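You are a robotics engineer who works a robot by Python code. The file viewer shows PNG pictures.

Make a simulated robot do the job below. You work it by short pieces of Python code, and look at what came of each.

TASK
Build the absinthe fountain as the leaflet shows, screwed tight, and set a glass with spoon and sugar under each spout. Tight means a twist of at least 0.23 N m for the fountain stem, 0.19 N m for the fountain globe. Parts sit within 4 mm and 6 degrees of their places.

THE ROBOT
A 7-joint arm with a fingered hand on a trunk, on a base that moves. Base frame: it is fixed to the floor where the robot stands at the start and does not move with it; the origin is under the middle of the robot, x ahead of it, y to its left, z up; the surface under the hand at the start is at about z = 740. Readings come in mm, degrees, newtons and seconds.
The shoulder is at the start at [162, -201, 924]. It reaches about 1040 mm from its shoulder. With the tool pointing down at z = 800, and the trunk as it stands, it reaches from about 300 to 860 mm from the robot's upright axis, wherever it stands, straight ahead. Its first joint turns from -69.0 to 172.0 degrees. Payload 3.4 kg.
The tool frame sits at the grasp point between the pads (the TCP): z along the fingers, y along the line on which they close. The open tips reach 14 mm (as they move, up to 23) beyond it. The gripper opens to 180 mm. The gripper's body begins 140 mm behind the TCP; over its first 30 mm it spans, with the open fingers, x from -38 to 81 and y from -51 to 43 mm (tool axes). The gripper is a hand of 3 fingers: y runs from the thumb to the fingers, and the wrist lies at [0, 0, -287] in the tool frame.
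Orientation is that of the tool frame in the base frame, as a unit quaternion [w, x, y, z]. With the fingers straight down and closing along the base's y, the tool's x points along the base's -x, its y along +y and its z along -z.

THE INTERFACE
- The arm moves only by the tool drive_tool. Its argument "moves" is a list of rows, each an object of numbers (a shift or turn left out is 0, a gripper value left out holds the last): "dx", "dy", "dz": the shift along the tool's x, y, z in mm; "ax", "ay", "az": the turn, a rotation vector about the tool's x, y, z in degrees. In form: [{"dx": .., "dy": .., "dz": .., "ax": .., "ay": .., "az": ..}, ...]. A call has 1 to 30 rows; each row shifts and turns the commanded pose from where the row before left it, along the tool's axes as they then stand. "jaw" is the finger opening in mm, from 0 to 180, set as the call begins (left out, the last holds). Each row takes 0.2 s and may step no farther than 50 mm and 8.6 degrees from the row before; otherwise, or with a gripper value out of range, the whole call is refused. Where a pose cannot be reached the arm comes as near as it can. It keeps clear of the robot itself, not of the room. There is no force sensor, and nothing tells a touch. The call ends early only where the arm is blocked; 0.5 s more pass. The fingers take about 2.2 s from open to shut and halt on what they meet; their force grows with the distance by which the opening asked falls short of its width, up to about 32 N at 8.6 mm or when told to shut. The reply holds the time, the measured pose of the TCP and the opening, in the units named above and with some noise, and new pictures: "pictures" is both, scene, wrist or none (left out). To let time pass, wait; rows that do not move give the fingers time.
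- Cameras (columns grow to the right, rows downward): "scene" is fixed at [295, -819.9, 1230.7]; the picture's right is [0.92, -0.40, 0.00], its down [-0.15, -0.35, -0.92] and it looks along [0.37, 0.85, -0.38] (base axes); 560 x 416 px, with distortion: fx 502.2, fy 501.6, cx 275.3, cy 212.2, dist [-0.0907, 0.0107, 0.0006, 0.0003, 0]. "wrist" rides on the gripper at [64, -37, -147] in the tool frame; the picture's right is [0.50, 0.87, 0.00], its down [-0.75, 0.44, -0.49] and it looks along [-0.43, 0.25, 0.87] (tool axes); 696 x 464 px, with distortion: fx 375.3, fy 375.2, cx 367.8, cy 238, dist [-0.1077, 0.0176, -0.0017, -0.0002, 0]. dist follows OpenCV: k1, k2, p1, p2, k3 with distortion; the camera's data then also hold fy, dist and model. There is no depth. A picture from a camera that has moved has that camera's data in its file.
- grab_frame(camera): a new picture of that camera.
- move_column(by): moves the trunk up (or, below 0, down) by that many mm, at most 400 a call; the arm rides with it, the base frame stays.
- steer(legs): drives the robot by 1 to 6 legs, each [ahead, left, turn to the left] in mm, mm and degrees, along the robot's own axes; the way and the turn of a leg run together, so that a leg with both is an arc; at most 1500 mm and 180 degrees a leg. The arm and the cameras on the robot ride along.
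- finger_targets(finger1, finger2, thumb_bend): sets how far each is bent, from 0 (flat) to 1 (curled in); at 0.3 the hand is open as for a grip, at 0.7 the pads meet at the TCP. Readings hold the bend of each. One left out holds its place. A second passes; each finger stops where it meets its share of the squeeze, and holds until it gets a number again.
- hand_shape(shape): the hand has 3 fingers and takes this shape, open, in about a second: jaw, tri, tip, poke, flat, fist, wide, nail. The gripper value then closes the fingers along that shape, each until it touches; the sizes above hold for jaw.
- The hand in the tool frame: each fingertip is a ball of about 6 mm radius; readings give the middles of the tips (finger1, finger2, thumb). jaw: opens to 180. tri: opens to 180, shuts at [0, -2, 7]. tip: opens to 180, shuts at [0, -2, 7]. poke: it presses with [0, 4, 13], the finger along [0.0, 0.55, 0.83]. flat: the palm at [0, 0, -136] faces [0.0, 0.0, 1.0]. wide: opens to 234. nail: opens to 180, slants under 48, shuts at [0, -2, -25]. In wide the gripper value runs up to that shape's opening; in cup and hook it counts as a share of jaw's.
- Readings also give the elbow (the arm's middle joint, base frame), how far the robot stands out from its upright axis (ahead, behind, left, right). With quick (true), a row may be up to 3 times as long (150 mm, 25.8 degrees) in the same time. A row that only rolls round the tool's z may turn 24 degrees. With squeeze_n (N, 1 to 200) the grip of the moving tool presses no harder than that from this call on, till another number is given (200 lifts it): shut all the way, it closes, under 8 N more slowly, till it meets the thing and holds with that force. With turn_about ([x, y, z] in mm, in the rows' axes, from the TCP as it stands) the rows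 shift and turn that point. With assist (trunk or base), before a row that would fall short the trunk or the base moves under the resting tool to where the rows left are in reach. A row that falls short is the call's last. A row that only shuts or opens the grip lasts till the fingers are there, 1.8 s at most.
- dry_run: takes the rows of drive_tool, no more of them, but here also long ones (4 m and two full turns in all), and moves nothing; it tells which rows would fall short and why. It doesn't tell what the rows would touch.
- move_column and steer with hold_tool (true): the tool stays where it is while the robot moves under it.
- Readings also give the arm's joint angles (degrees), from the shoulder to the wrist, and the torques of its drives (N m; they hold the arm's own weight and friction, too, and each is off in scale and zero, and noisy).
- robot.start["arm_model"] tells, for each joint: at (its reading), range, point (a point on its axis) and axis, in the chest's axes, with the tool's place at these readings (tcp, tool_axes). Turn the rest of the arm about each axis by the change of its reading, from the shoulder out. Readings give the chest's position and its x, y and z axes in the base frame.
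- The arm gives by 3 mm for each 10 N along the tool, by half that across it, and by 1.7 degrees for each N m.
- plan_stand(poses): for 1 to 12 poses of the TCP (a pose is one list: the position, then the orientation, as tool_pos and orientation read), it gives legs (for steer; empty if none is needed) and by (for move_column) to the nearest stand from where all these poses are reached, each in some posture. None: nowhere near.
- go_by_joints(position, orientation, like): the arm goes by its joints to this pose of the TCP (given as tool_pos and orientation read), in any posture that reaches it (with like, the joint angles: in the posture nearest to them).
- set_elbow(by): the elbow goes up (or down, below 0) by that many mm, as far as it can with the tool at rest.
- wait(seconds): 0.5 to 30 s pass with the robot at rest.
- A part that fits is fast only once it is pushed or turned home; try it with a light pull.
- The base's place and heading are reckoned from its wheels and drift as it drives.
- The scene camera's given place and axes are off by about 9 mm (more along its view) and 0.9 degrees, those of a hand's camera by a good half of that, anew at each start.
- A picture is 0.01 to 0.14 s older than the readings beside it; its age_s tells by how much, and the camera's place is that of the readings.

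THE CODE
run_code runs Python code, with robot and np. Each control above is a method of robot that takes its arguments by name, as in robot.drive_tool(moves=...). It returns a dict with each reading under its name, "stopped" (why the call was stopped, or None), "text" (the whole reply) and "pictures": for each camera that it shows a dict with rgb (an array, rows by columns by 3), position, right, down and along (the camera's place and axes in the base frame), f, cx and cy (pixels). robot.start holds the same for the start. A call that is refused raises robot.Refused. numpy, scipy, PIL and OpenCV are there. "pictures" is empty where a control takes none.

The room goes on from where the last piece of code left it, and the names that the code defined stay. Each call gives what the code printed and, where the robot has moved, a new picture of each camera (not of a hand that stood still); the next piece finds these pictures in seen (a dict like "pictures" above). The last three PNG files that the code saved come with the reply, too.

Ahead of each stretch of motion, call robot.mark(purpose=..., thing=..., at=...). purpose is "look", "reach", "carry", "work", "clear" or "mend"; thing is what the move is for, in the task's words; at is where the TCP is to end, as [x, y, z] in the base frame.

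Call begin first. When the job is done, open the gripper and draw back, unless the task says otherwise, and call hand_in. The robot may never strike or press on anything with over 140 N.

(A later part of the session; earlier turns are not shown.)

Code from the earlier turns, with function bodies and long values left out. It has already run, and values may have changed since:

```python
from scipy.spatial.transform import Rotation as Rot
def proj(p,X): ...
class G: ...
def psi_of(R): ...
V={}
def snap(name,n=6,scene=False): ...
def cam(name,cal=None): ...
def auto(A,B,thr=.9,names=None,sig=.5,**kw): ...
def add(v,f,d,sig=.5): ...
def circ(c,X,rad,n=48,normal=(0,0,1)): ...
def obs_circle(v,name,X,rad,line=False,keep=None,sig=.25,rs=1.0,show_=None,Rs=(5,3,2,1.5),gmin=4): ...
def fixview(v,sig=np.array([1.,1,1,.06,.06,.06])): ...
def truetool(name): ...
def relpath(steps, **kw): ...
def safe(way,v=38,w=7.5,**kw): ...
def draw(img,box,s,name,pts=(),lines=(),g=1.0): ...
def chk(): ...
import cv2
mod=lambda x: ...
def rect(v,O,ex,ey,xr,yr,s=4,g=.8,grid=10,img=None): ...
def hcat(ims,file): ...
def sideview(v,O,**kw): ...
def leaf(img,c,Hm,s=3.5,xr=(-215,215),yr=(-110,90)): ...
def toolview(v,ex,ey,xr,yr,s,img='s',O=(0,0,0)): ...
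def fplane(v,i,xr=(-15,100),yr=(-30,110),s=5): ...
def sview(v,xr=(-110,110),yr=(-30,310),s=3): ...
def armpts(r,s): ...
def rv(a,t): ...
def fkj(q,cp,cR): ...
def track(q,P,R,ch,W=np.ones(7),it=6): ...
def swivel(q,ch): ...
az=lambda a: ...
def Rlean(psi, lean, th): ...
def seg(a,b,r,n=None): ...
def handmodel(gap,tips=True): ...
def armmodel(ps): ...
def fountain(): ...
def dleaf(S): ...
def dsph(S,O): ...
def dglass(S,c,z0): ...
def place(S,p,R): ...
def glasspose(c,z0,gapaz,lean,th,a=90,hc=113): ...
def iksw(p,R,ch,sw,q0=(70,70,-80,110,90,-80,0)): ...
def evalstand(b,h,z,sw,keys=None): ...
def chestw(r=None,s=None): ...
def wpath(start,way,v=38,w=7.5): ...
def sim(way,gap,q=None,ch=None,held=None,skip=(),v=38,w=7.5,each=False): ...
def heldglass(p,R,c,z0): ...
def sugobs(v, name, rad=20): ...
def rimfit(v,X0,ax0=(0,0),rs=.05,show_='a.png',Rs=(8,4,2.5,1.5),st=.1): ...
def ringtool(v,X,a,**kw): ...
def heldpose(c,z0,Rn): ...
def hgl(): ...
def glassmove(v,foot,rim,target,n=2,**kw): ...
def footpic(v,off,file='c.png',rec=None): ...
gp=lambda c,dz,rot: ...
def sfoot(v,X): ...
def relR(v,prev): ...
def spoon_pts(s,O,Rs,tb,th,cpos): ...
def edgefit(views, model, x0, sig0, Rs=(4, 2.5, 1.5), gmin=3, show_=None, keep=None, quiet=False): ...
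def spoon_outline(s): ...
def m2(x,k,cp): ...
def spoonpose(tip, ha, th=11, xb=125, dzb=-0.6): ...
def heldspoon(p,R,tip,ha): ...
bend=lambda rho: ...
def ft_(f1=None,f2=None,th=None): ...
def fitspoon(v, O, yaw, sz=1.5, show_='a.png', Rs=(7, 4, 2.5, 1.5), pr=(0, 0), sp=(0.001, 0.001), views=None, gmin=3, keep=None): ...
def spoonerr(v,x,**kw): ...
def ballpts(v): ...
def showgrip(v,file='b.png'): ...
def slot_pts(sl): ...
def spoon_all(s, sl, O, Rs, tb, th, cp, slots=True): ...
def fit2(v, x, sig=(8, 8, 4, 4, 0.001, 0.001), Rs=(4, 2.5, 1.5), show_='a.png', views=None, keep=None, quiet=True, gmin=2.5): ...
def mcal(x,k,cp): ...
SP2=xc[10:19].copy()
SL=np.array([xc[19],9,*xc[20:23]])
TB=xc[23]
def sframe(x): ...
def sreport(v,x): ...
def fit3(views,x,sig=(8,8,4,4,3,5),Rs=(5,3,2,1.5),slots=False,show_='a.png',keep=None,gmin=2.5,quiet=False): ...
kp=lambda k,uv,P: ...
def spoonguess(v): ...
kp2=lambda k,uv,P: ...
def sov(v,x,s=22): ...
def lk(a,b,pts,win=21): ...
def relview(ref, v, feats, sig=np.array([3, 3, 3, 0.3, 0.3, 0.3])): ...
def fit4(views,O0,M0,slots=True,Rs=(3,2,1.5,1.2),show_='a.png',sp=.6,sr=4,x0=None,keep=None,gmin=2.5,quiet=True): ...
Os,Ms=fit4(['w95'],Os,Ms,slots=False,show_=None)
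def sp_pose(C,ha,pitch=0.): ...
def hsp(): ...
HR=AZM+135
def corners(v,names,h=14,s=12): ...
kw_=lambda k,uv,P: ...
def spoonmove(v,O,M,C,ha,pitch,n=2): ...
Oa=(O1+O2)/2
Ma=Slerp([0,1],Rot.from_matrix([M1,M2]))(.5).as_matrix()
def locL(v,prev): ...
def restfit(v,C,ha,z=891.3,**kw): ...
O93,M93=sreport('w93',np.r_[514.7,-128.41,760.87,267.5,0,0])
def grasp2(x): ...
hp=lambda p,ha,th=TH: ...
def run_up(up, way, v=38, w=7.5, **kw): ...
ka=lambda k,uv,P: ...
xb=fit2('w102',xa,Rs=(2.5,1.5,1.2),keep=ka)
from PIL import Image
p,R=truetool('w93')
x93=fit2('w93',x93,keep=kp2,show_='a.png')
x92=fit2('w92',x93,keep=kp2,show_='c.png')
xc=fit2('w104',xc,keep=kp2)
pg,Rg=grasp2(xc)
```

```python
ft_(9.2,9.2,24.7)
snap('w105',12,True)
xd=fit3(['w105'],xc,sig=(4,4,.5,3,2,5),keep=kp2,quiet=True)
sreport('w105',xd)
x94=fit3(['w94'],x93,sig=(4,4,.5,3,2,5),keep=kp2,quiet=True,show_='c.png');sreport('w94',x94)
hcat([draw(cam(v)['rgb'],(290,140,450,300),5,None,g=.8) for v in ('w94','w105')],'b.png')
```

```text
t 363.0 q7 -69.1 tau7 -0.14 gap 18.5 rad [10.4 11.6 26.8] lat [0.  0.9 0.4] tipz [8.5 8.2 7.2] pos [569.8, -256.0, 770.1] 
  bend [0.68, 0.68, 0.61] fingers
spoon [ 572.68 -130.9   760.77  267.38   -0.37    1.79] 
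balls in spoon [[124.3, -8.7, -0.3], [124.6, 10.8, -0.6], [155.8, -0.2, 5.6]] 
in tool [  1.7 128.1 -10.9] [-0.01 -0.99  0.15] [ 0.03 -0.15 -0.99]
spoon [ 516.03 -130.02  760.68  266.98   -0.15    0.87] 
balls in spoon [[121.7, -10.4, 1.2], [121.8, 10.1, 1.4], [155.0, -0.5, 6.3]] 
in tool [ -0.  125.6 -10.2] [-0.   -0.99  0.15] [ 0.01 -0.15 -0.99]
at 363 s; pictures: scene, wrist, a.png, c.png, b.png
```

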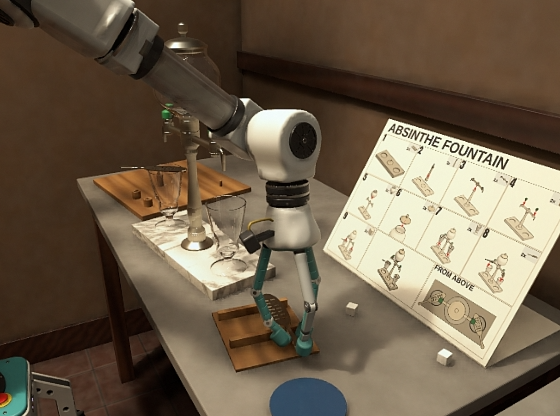

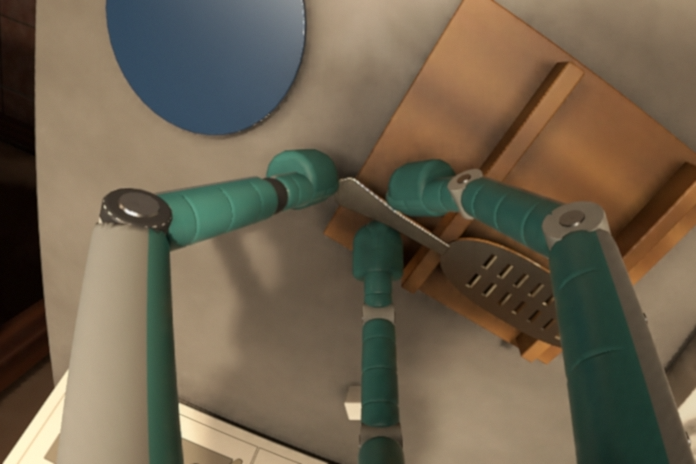

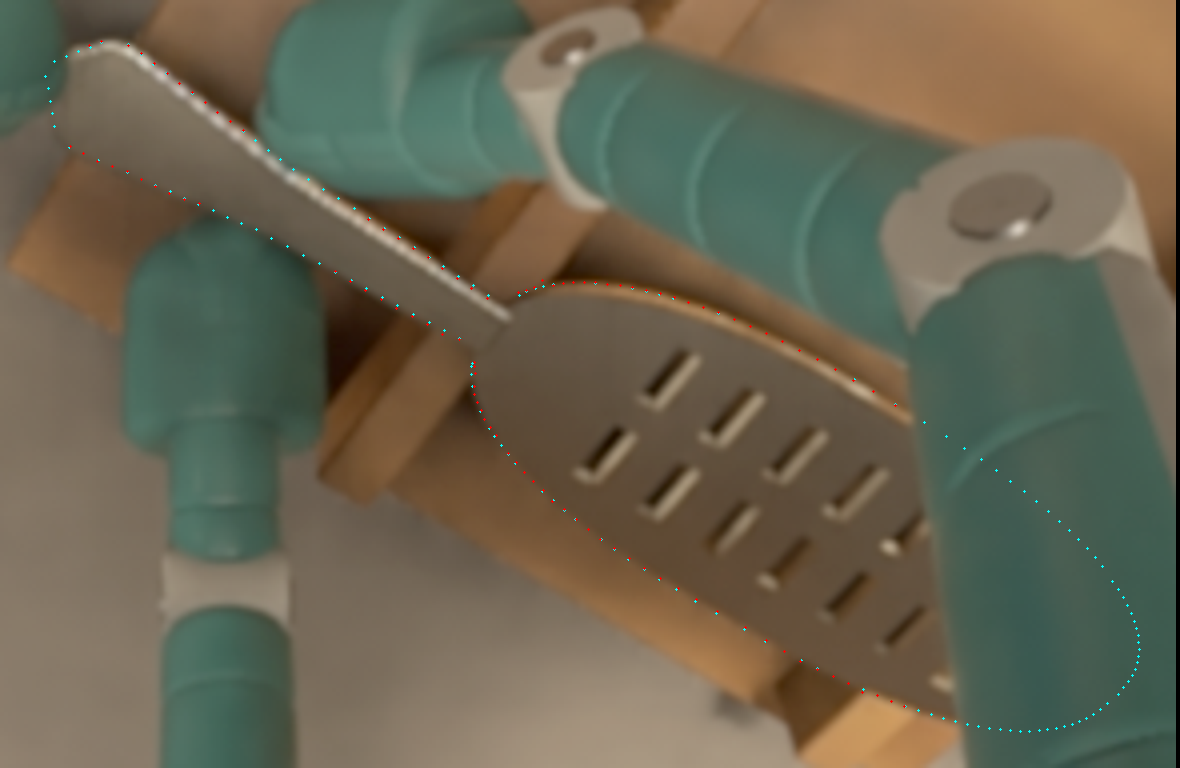

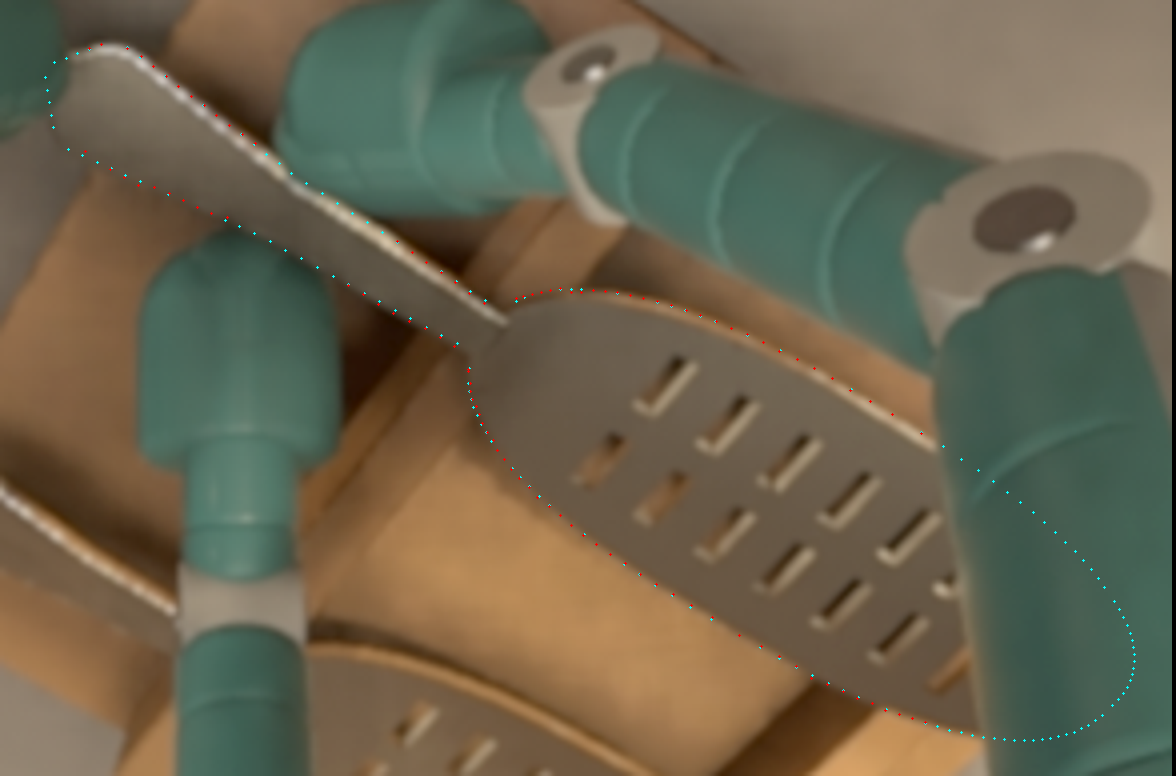

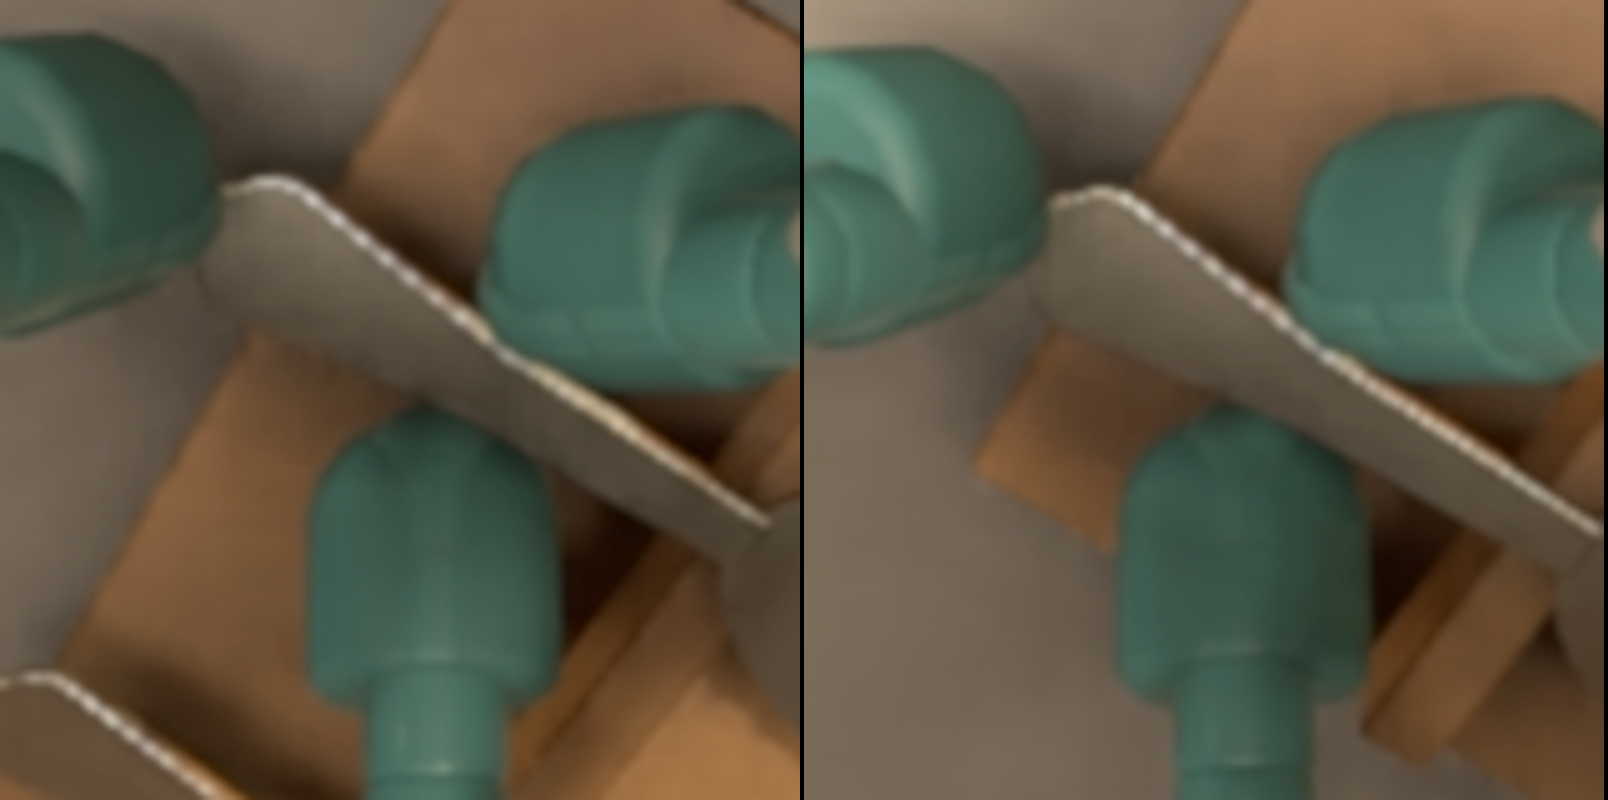

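```python
robot.mark(purpose='carry',thing='spoon',at=[504,-82,903])
relpath([([0,0,3],1),([0,0,9],2)])
snap('w106',12,True)
Os_old,Ms_old=Os.copy(),Ms.copy()
p,R=truetool('w106');x0=xd.copy();x0[:3]+=p-truetool('w105')[0]
xe=fit3(['w106','s_w106'],x0,sig=(3,3,3,3,3,5),keep=kp2,quiet=True)
Os,Ms=sreport('w106',xe)
hcat([draw(cam('s_'+v)['rgb'],(230,270,340,380),6,None,g=.8) for v in ('w105','w106')],'b.png')
```

```text
t 364.1 world [ 567.85 -259.61  781.71] err [ 1.53 -0.25 -2.43] psi 3.3 roterr [ 0.2  -0.08 -0.27] gap 18.1 
  q [66.7, 43.4, -108.4, 54.1, 85.2, -54.9, -68.1] tau [22.73, 4.42, 5.95, -1.67, -0.59, -0.18, -0.09] elbow [266.8, -172.7, 1275.7] 
  tips [[9.0, 5.2, 8.5], [-10.5, 5.0, 8.2], [0.2, -26.9, 6.9]] 
  dF [-2.26 -0.77 -0.53 -0.09 -0.77  0.18]
spoon [ 575.82 -131.32  770.18  266.65   -0.8     1.13] 
balls in spoon [[124.8, -9.4, 0.7], [124.9, 10.1, 0.7], [156.3, -0.5, 6.8]] 
in tool [ -0.5 128.7  -9.2] [ 0.   -0.99  0.15] [ 0.02 -0.15 -0.99]
at 364 s; pictures: scene, wrist, a.png, b.png
```

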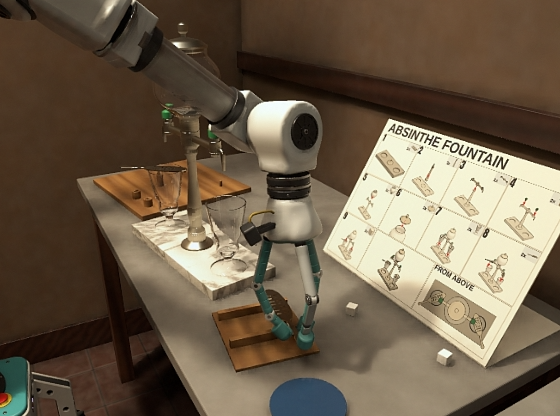

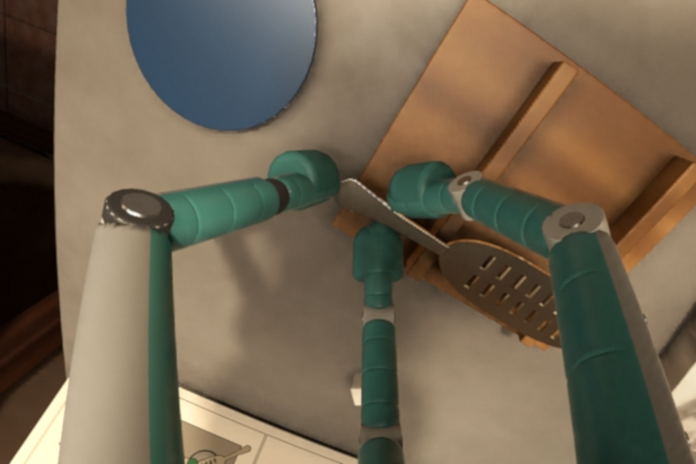

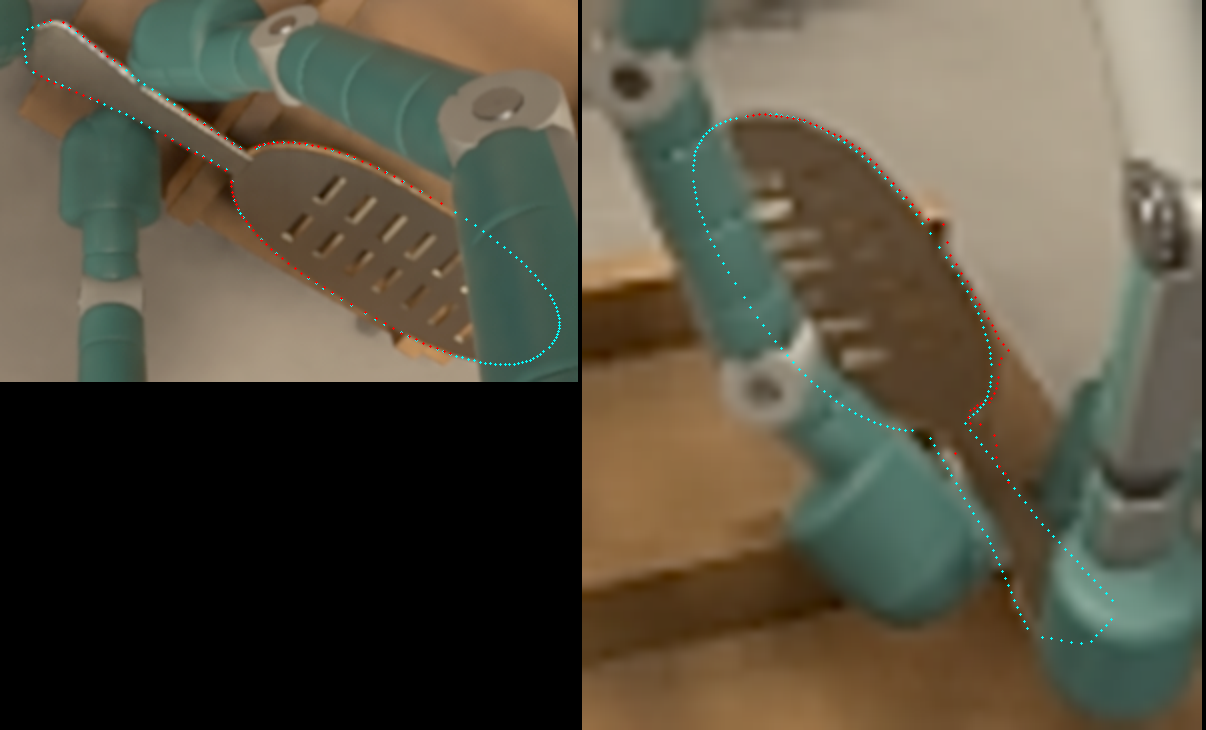

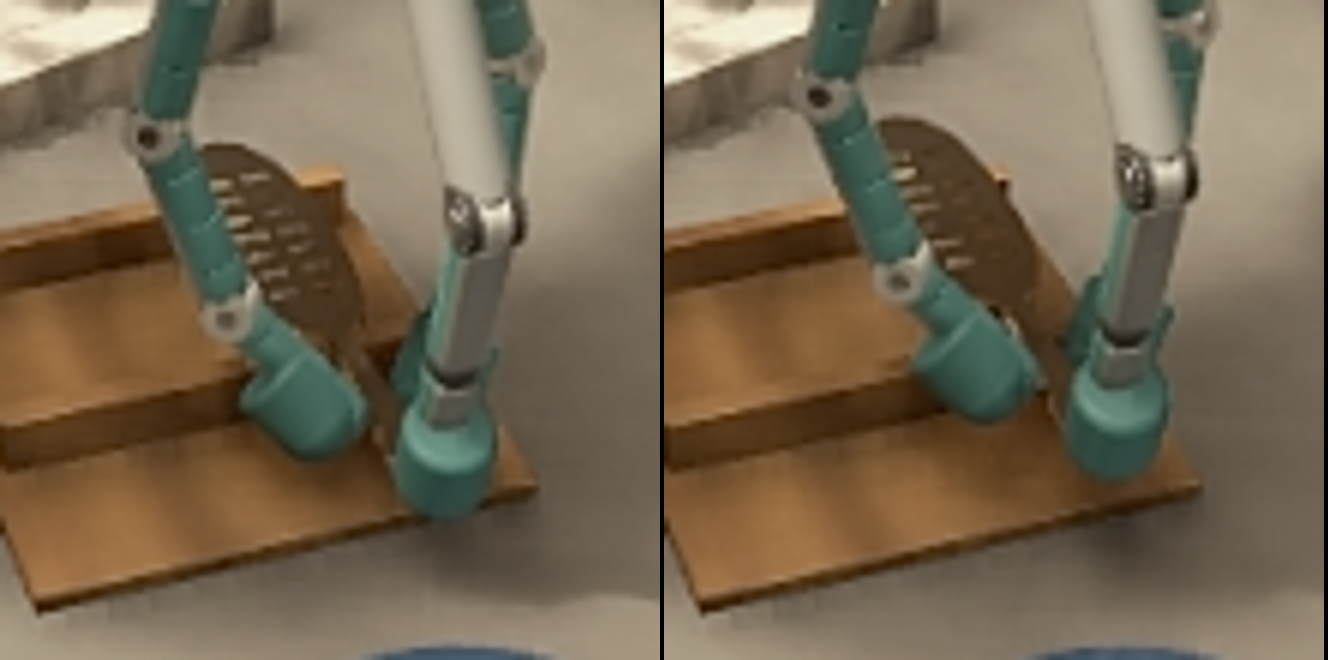

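```python
XR=np.array(G.L['rimR']);print(XR,HR)
C0=xe[:3]+sframe(xe)[1]@[47.5,0,0];print(C0)
way=[sp_pose([570,-176,815],264),sp_pose([555,-150,885],254),sp_pose([541,-85,910],244),sp_pose(np.r_[XR[:2]+az(HR)[:2]*18,907],HR+.5),sp_pose(np.r_[XR[:2],903],HR)]
for p,R in way: print(p.round(1),psi_of(R))
qq=sim(way,[11,11,45],held=hsp(),v=30,w=6.5,each=True)
```

```text
[547.37 -10.28 889.7 ] 239.4093046983328
[ 573.03 -178.73  770.85]
[ 561.3 -256.7  824.7] 5.881047203093772
[ 532.4 -228.   894.7] 15.88104720309376
[ 505.2 -157.9  919.7] 25.8810472030938
[497.3 -95.9 916.7] 29.971742504760986
[505.9 -80.  912.7] 30.471742504761004
[ 565. -260.  802.] [175. 173. 191. 194.  95. 784.  39.   0.] [  69.   45. -108.   57.   85.  -57.  -66.] 25
[ 559. -255.  833.] [184. 181. 165. 206.  91. 815.  38.   0.] [  72.   48. -109.   63.   85.  -61.  -62.] 23
[ 548. -246.  865.] [191. 176. 137. 223.  78. 847.  38.   0.] [  76.   53. -109.   72.   83.  -64.  -54.] 21
[ 535. -232.  891.] [193. 162. 111. 239.  61. 873.  38.   0.] [  79.   56. -109.   79.   82.  -68.  -47.] 19
[ 523. -211.  906.] [178. 142.  87. 249.  42. 888.  38.   0.] [  80.   58. -109.   85.   81.  -70.  -39.] 17
[ 511. -180.  917.] [152. 116.  57. 256.  22. 899.  38.   0.] [  81.   58. -109.   91.   80.  -72.  -30.] 16
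[ 503. -148.  920.] [124.  91.  36. 255.  19. 902.  38.   0.] [  81.   58. -109.   95.   80.  -73.  -22.] 15
[ 498. -116.  918.] [ 93.  70.  31. 252.  17. 901.  38.   0.] [  81.   56. -109.   98.   79.  -74.  -15.] 14
[498. -91. 916.] [ 71.  54.  36. 248.  15. 898.  39.   0.] [  81.   54. -108.   99.   79.  -74.  -11.] 14
[506. -80. 913.] [ 60.  41.  39. 239.  12. 895.  39.   0.] [  81.   52. -108.   97.   80.  -74.  -10.] 14
10 rows; arm-F,hand-F,held-F,leaf,glass,zmin,qmargin [ 60.  41.  31. 194.  12. 784.  38.] ikerr 0.0 end q [  81.   52. -108.   97.   80.  -74.  -10.] sw 14 end [ 60.  41.  39. 239.  12. 895.  39.]
at 364 s; pictures: none, as the robot has not moved
```

```python
robot.mark(purpose='carry',thing='spoon',at=way[-1][0].round().tolist())
r=safe(way,30,6.5)
snap('w107',12,True)
Image.fromarray(cam('w107')['rgb'].astype(np.uint8)).resize((1392,928),Image.BICUBIC).save('b.png')
```

```text
t 367.4 world [508.5  -76.74 912.82] err [2.64 3.3  0.09] psi 30.5 roterr [-0.43  0.54 -0.02] gap 18.1 
  q [80.2, 52.3, -107.7, 97.4, 79.8, -74.1, -10.6] tau [20.27, 0.67, 8.37, 0.84, -0.64, -0.15, -0.09] elbow [248.7, -216.3, 1352.9] 
  tips [[9.0, 5.2, 8.5], [-10.3, 6.5, 7.5], [0.2, -26.9, 6.9]]
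at 367 s; pictures: scene, wrist, b.png
```

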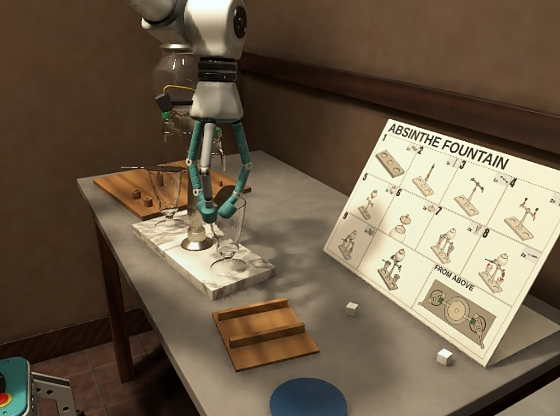

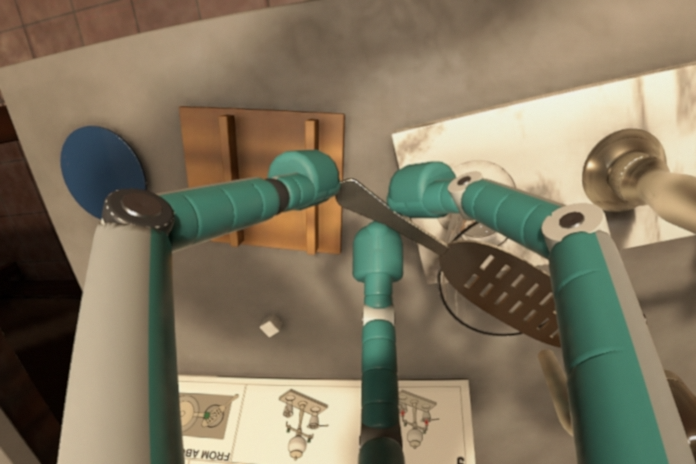

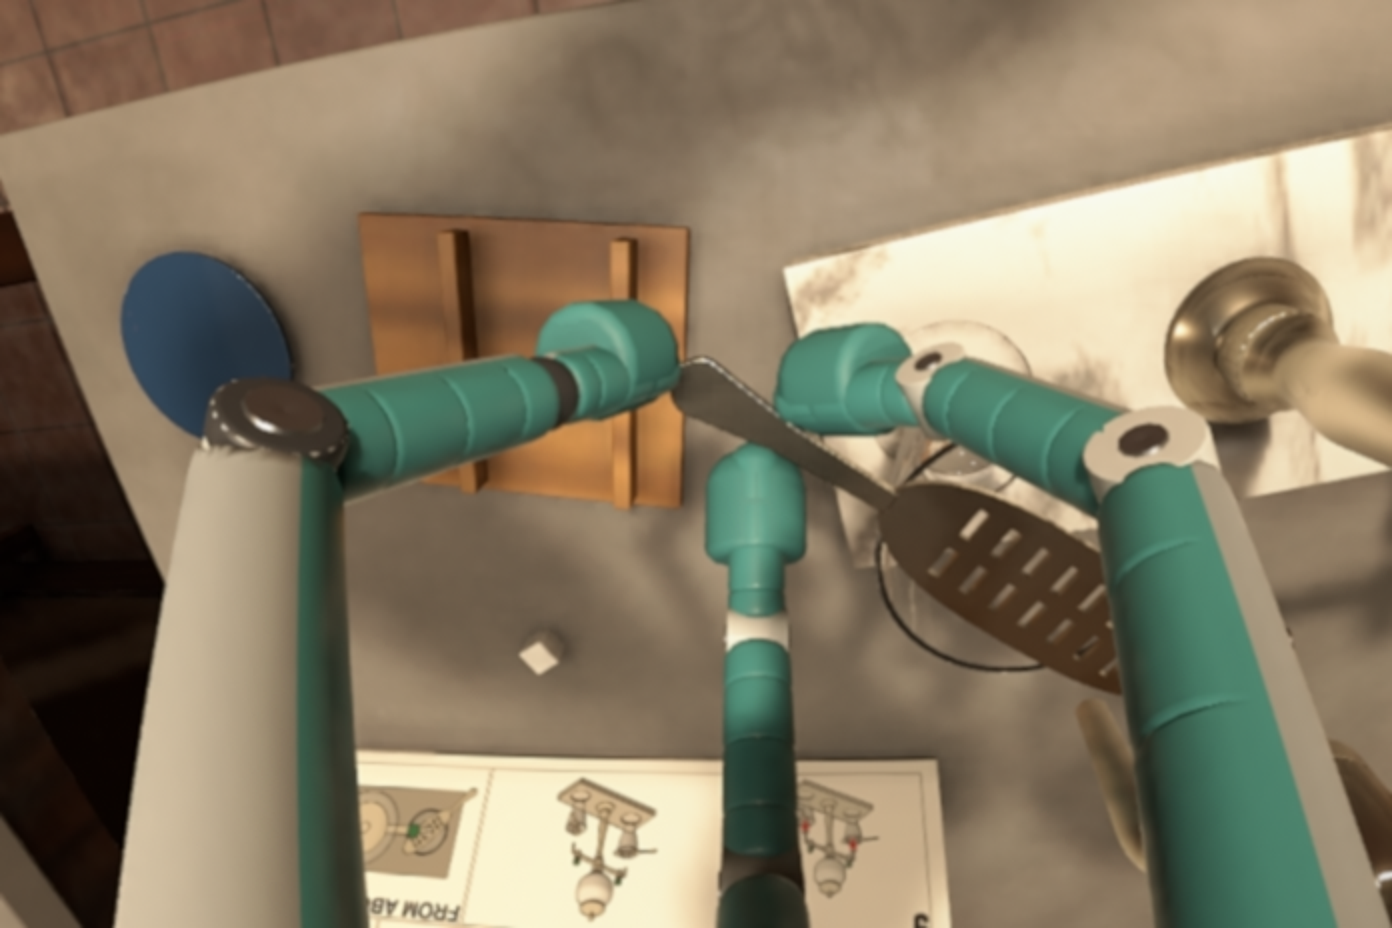

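```python
fs=corners('w107',['marb_nr','rack_a','rack_b','rack_d'],h=14,s=12)
Oa2,Ma2=fit4(['w107','s_w107'],Os,Ms)
```

```text
['w107', 's_w107'] change [-1.64  0.56  2.01 -5.01  0.52  0.57] centre [550.9  -7.1 902.3] yaw 240.0 pitch 1.0 roll -5.5
at 367 s; pictures: b.png, a.png
```

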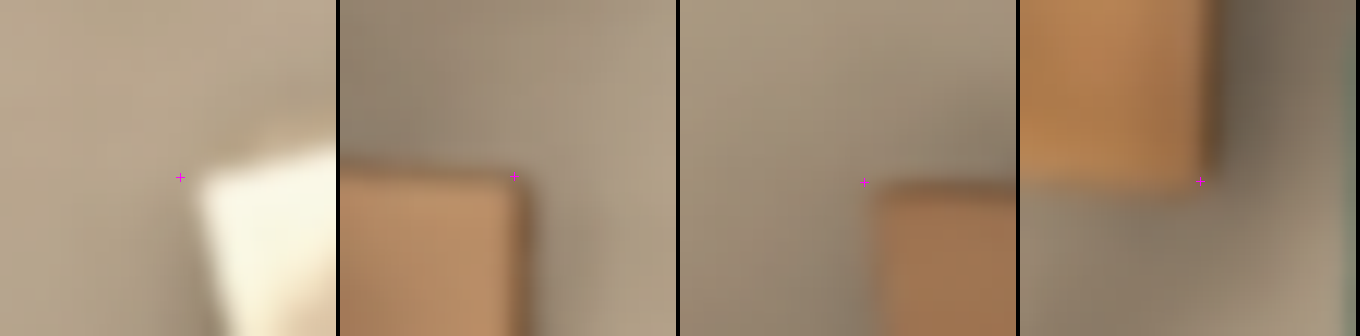

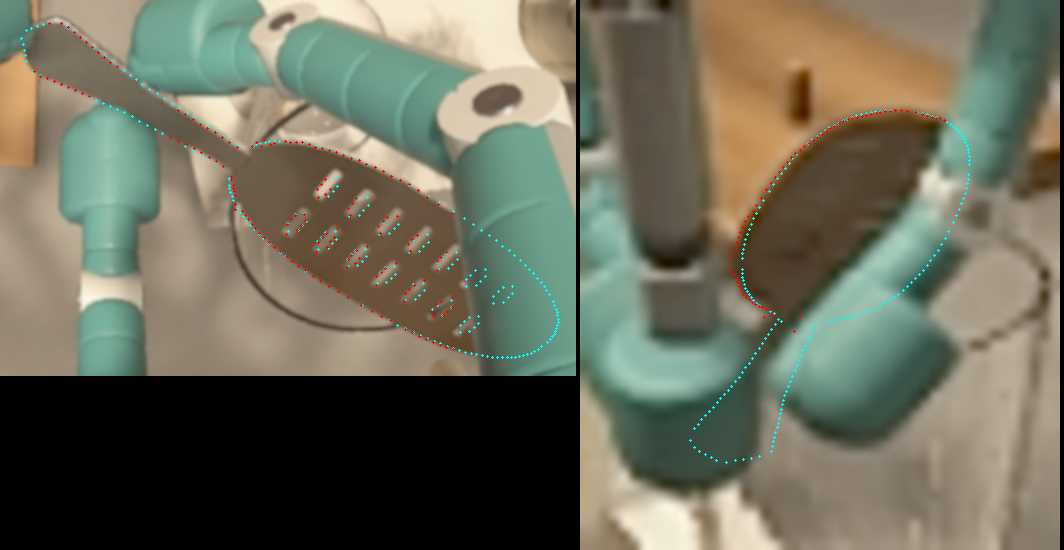

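```python
add('w107',fs['marb_nr'],{'marb_nr':(197,180)},.5)
add('w107',fs['rack_a'],{'rack_a':(522,180)},.8)
add('w107',fs['rack_b'],{'rack_b':(869,184)},.8)
add('w107',fs['rack_d'],{'rack_d':(1205,192)},.8)
def rimmask(v,O,M):
    c=cam(v);p,R=truetool(v);P,_=spoon_all(SP2,SL,p+R@O,R@M,TB,TB,c['position'],False);m=np.zeros(c['rgb'].shape[:2],np.uint8);cv2.fillConvexPoly(m,cv2.convexHull(proj(c,P[np.linalg.norm(P-P[0],axis=1)<96]).astype(np.int32)),1);m=cv2.dilate(m,np.ones((7,7),np.uint8))
    return lambda I,T,uv:(m[uv[:,1].astype(int).clip(0,463),uv[:,0].astype(int).clip(0,695)]==0)&(uv[:,0]<545)&(uv[:,1]>218+(uv[:,0]-470).clip(0)*.55)
obs_circle('w107','rimR',G.L['rimR'],35.9,line=True,keep=rimmask('w107',Oa2,Ma2),show_='c.png')
fixview('w107');print(truetool('w107')[0])
Oa2,Ma2=fit4(['w107'],Os,Ms,sp=.6,sr=10,keep=kw_)
hcat([draw(cam(v)['rgb'],(325,165,575,355),4,None,g=.7) for v in ('w106','w107')],'b.png')
```

```text
w107 rimR [547.47 -11.18  36.03]
w107 view fix [ 0.42 -0.14 -1.29 -0.01 -0.02 -0.04] res [-3.7  0.6 -1.   0.4  0.1  0.4 -0.8 -1.2  0.8 -0.2]
[507.88 -76.26 913.91]
['w107'] change [-3.17  2.47  5.85 -3.76  2.08  1.14] centre [551.6  -5.9 901.3] yaw 240.6 pitch 2.5 roll -4.2
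at 367 s; pictures: c.png, a.png
```

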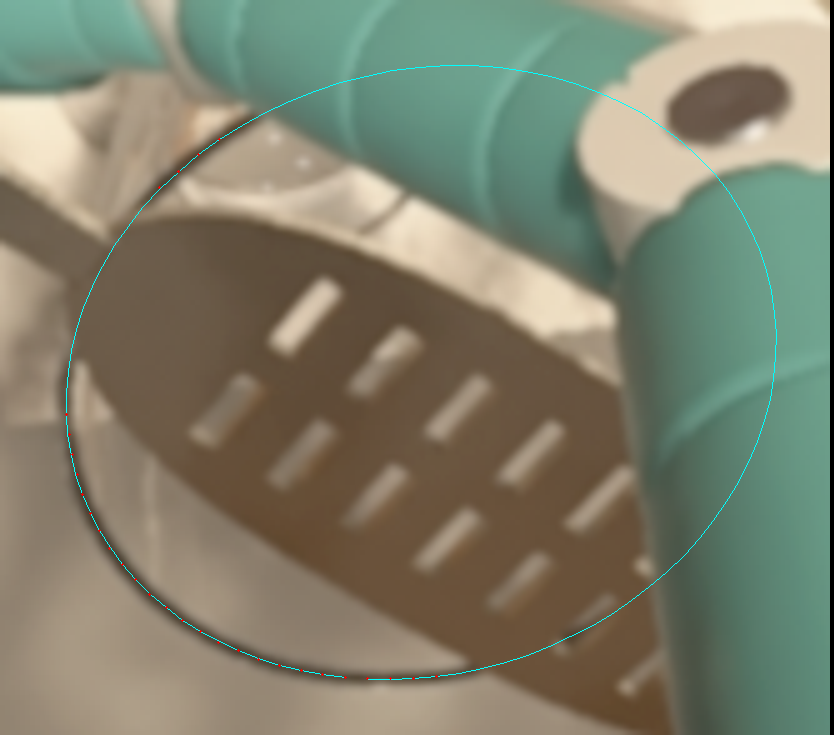

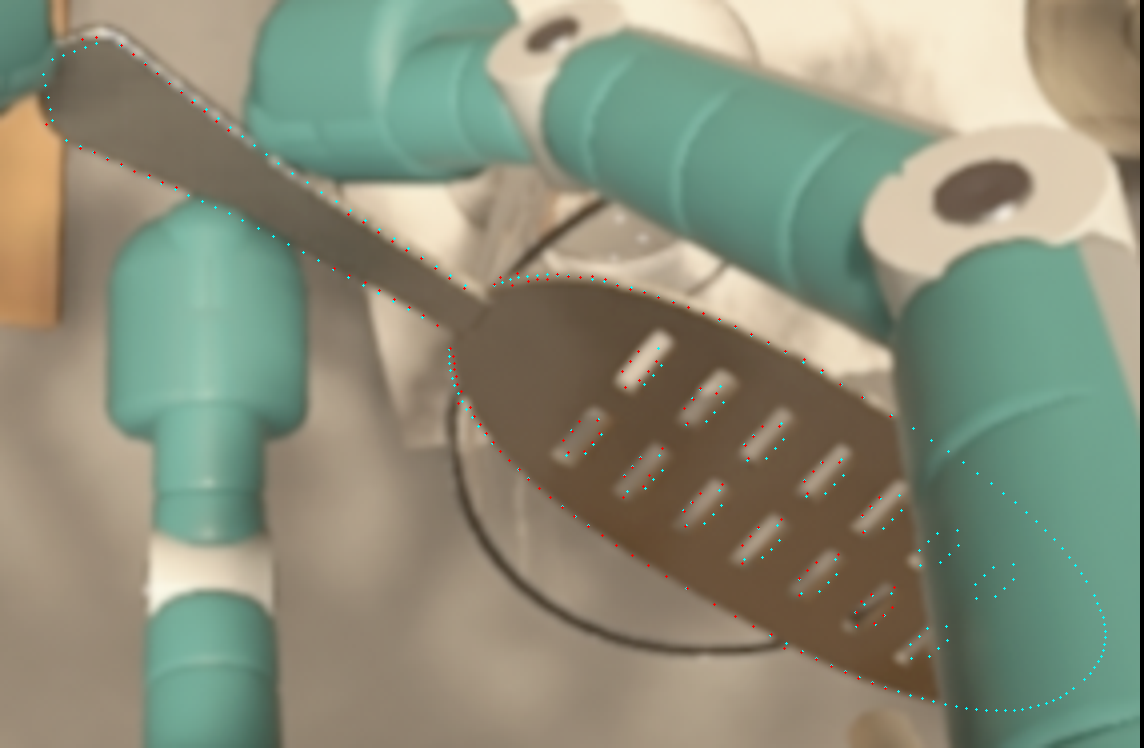

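```python
hcat([draw(cam(v)['rgb'],(325,165,575,355),3,None,g=.7) for v in ('w106','w107')],'d.png')
a=cam('w106')['rgb'].astype(float).mean(2);b=cam('w107')['rgb'].astype(float).mean(2)
ed=lambda g:np.hypot(cv2.Sobel(np.log(g+10),cv2.CV_64F,1,0),cv2.Sobel(np.log(g+10),cv2.CV_64F,0,1))
im=np.dstack([ed(a),ed(b),ed(b)]);im=np.clip(im*200,0,255).astype(np.uint8)
Image.fromarray(im[165:355,325:575]).resize((1250,950),Image.BICUBIC).save('e.png')
hcat([draw(cam(v)['rgb'],(325,165,575,355),3,None,g=.7) for v in ('w96','w97')],'f.png')
```

```text
at 367 s; pictures: d.png, e.png, f.png
```

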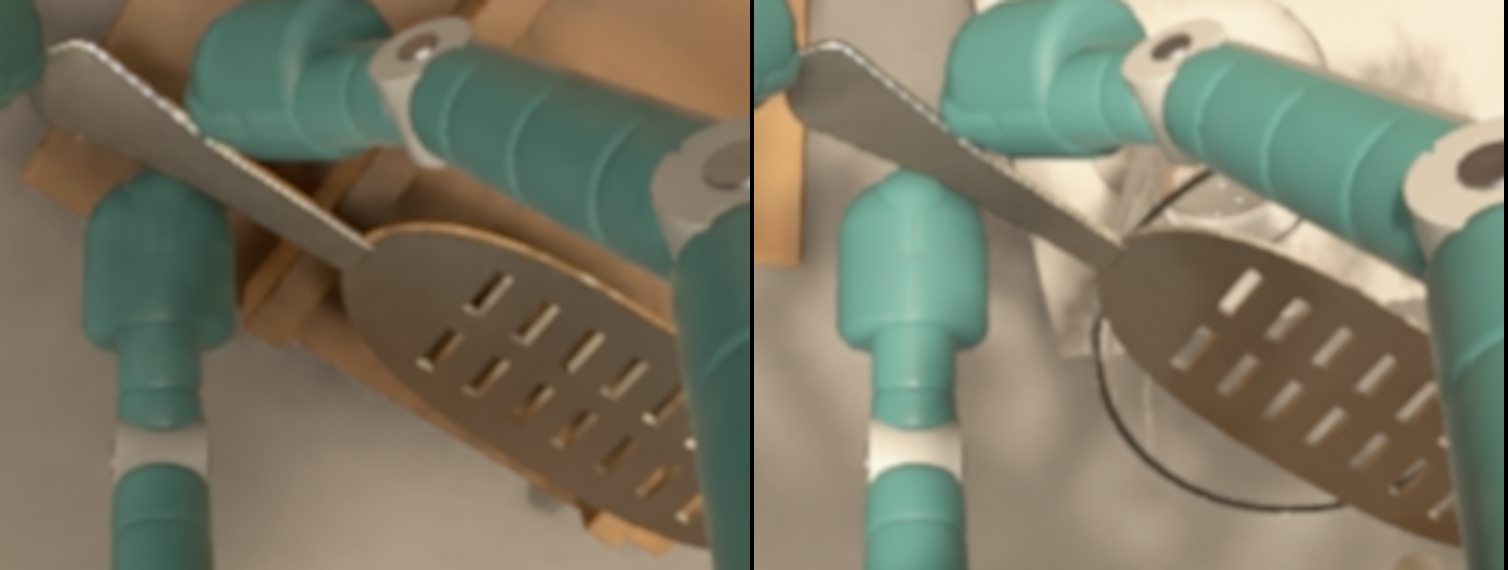

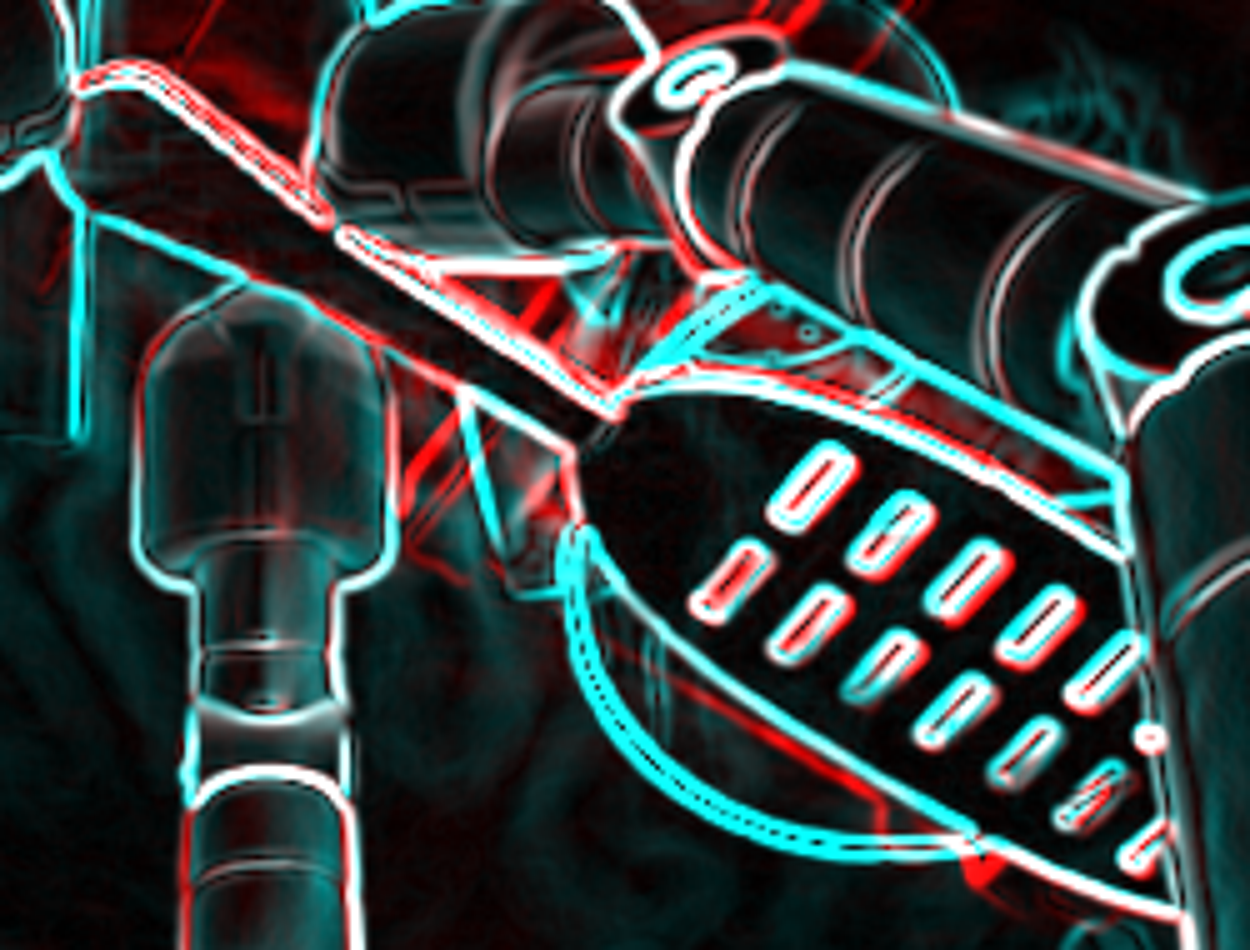

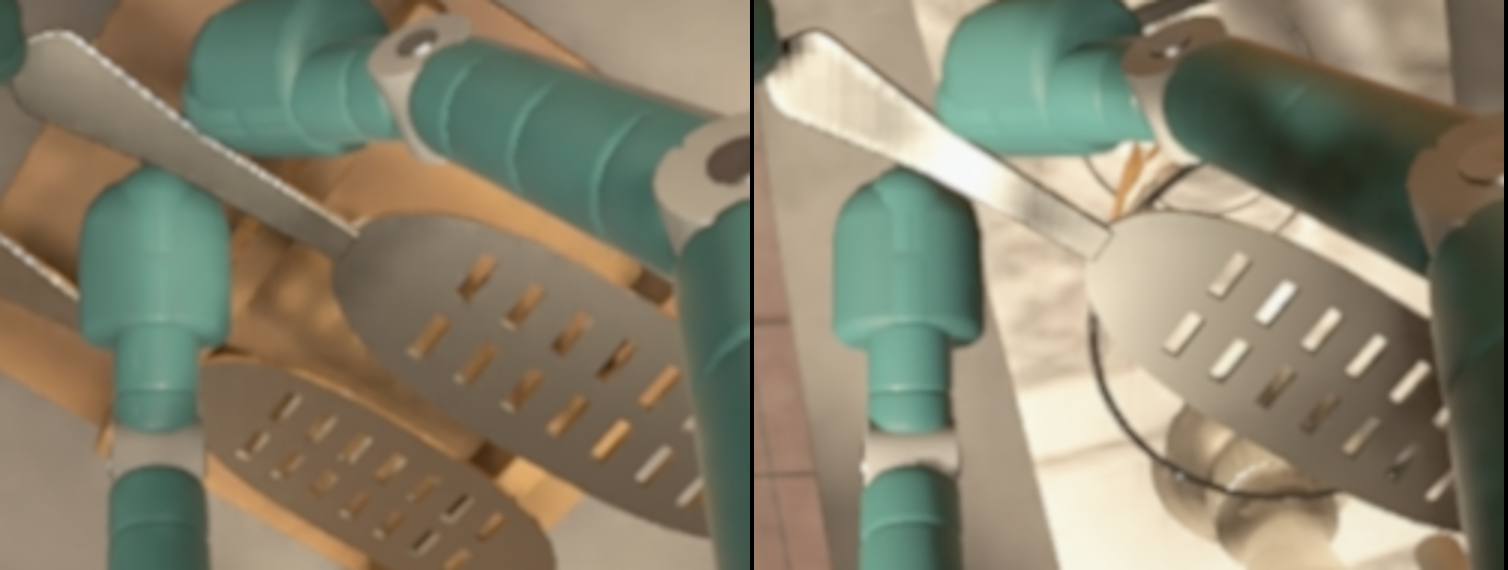

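```python
xd0=fit2('w105',xd*[1,1,1,1,0,0],sig=(3,3,.15,3,.01,.01),keep=kp2)
O105,M105=sreport('w105',xd0)
Ob,Mb=fit4(['w106'],O105,M105,sp=.15,sr=3,keep=kw_)
Ob2,Mb2=fit4(['w106','s_w106'],O105,M105,sp=.15,sr=3)
for O,M in ((Os,Ms),(O105,M105),(Ob,Mb),(Ob2,Mb2)):
    p,R=truetool('w107');e=Rot.from_matrix(R@M).as_euler('ZXY',degrees=True);print((O+M@[47.3,0,0]).round(1),(p+R@(O+M@[47.3,0,0])).round(1),e.round(1))
# scene overlay
c=cam('s_w107');p,R=truetool('w107');P,_=spoon_all(SP2,SL,p+R@Ob,R@Mb,TB,TB,c['position'],False)
Image.fromarray(draw(c['rgb'],(190,170,260,240),12,None,pts=[],lines=[proj(c,P[:60]),circ(c,G.L['rimR'],35.9)],g=.8)).save('d.png')
```

```text
spoon [ 572.2  -131.21  761.87  267.52    0.      0.  ] 
balls in spoon [[123.9, -8.5, -0.9], [124.3, 11.0, -0.5], [155.4, -0.4, 5.5]] 
in tool [  2.2 127.5 -11.9] [-0.01 -0.99  0.16] [-0.   -0.16 -0.99]
['w106'] change [-0.37  0.34  0.01  0.18 -1.45 -1.1 ] centre [ 572.8 -179.2  771.2] yaw 266.3 pitch -1.6 roll 0.2
['w106', 's_w106'] change [-0.37  0.25  0.02  0.3  -1.31 -1.09] centre [ 572.8 -179.2  771.4] yaw 266.4 pitch -1.4 roll 0.3
[-0.5 81.9 -2.3] [549.5  -6.2 904.8] [-120.6   -0.5    0.4]
[ 1.5 80.8 -4.4] [547.4  -5.9 907.1] [-119.8   -1.6    1.1]
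[-0.3 81.4 -2.6] [549.1  -6.5 905.1] [-120.9   -1.4   -0.4]
[-0.3 81.3 -2.7] [549.1  -6.6 905.3] [-120.9   -1.3   -0.2]
at 367 s; pictures: a.png, d.png
```

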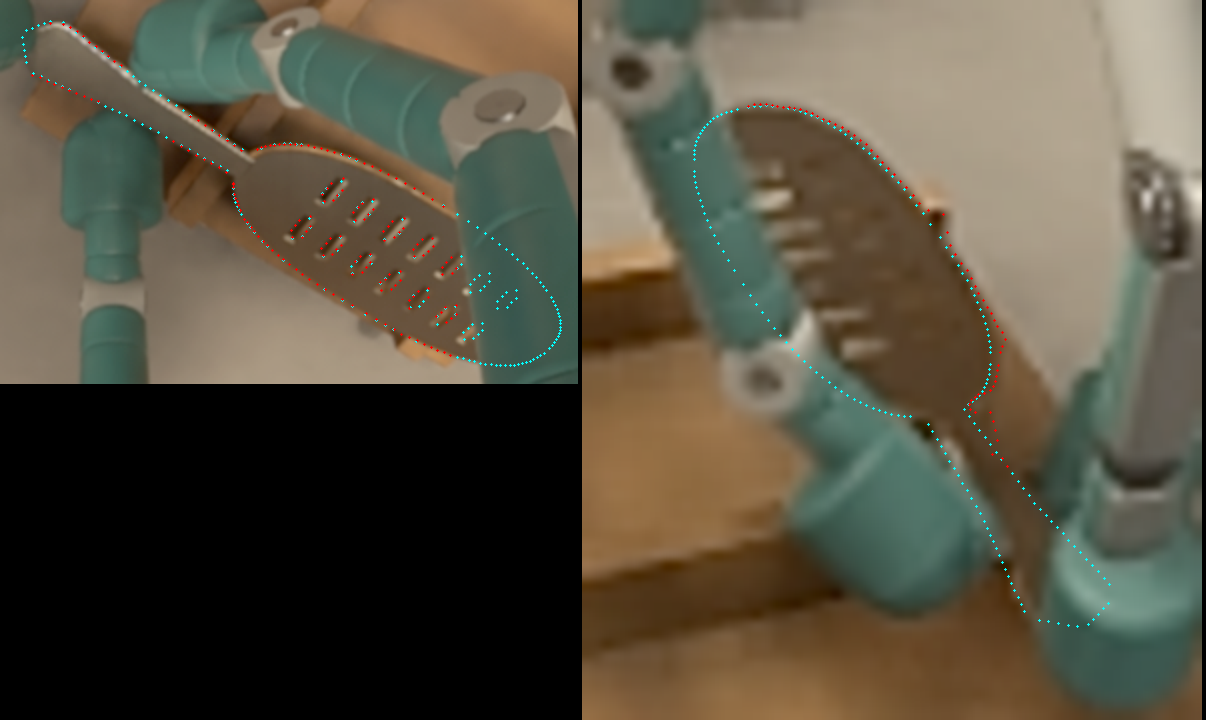

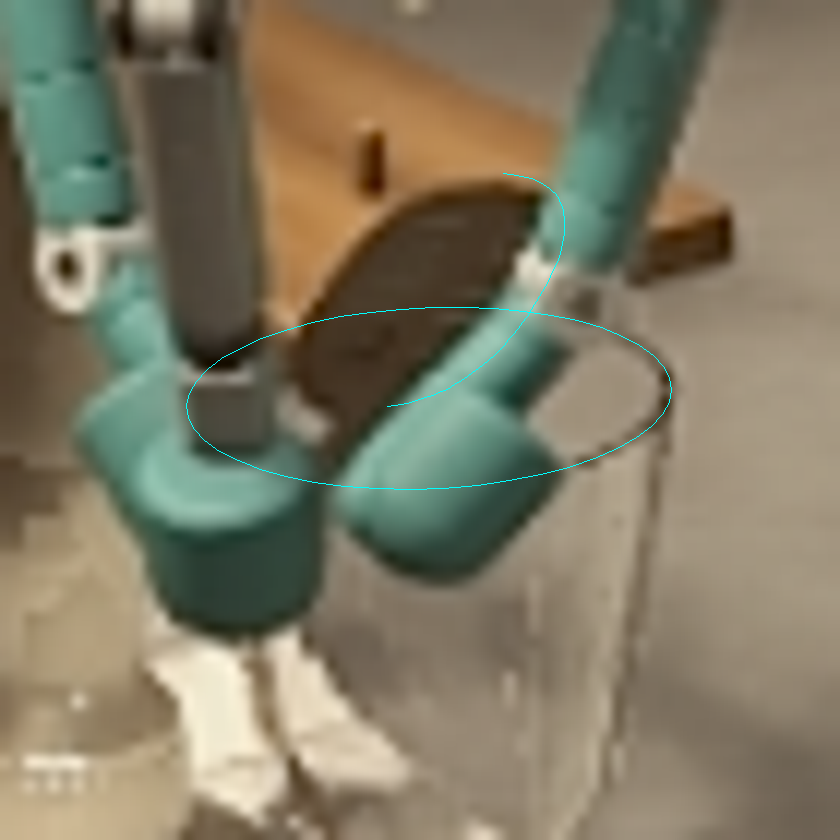

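```python
Oa,Ma=Ob2,Mb2
CR=np.r_[XR[:2]+0.6*az(HR)[:2],0]
d,Q=spoonmove('w107',Oa,Ma,[CR[0],CR[1],896],HR,-0.6)
robot.mark(purpose='carry',thing='spoon',at=(truetool('w107')[0]+d-[0,0,4]).round().tolist())
relpath([(d,2,Q)])
def locR(v,prev,names=['marb_nr','rack_a','rack_b','rack_d']):
    snap(v,12,True);auto(prev,v,names=names)
    obs_circle(v,'rimR',G.L['rimR'],35.9,line=True,keep=rimmask(v,Oa,Ma),show_='c.png');fixview(v)
    p,R=truetool(v);e=Rot.from_matrix(R@Ma).as_euler('ZXY',degrees=True);print('tool',p.round(2),'blade',(p+R@(Oa+Ma@[47.3,0,0])).round(2),'yaw,roll,pitch',(e+[360,0,0]).round(1))
locR('w108','w107')
def edgecmp(va,vb,f='e.png'):
    a=cam(va)['rgb'].astype(float).mean(2);b=cam(vb)['rgb'].astype(float).mean(2)
    im=np.clip(np.dstack([ed(a),ed(b),ed(b)])*200,0,255).astype(np.uint8);Image.fromarray(im[165:355,325:575]).resize((1000,760),Image.BICUBIC).save(f)
edgecmp('w107','w108')
```

```text
move [-1.78 -4.25 -8.81] [-0.98 -0.95  0.3 ]
t 368.1 world [505.24 -80.58 903.66] err [ 1.17  3.72 -0.27] psi 30.1 roterr [-0.06  0.32 -0.22] gap 18.1 
  q [79.4, 52.7, -108.5, 98.4, 77.0, -73.3, -9.3] tau [20.1, 2.07, 8.53, 1.11, -0.82, -0.13, -0.1] elbow [246.5, -216.1, 1349.0] 
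  tips [[9.0, 5.2, 8.5], [-10.3, 6.5, 7.5], [0.2, -26.9, 6.9]] 
  dF [ 3.39  1.36 -1.44 -0.35  1.13 -0.13]
marb_nr [400.78 136.5 ] d [0.36 0.43] 0.99 
rack_a [352.2  115.05] d [0.36 0.76] 0.98 
rack_b [183.43 104.62] d [0.92 0.38] 0.97 
rack_d [344.35 253.94] d [-1.72 -3.04] 0.71 skip
w108 rimR [547.41 -10.59  35.86]
w108 view fix [-0.1  -0.11 -0.99 -0.02 -0.02 -0.06] res [-4.   0.5 -1.5 -0.1  0.2  0.3  0.6 -0.2]
tool [504.76 -80.64 904.54] blade [545.43 -10.81 894.9 ] yaw,roll,pitch [239.7   0.2  -1. ]
at 368 s; pictures: scene, wrist, c.png, e.png
```

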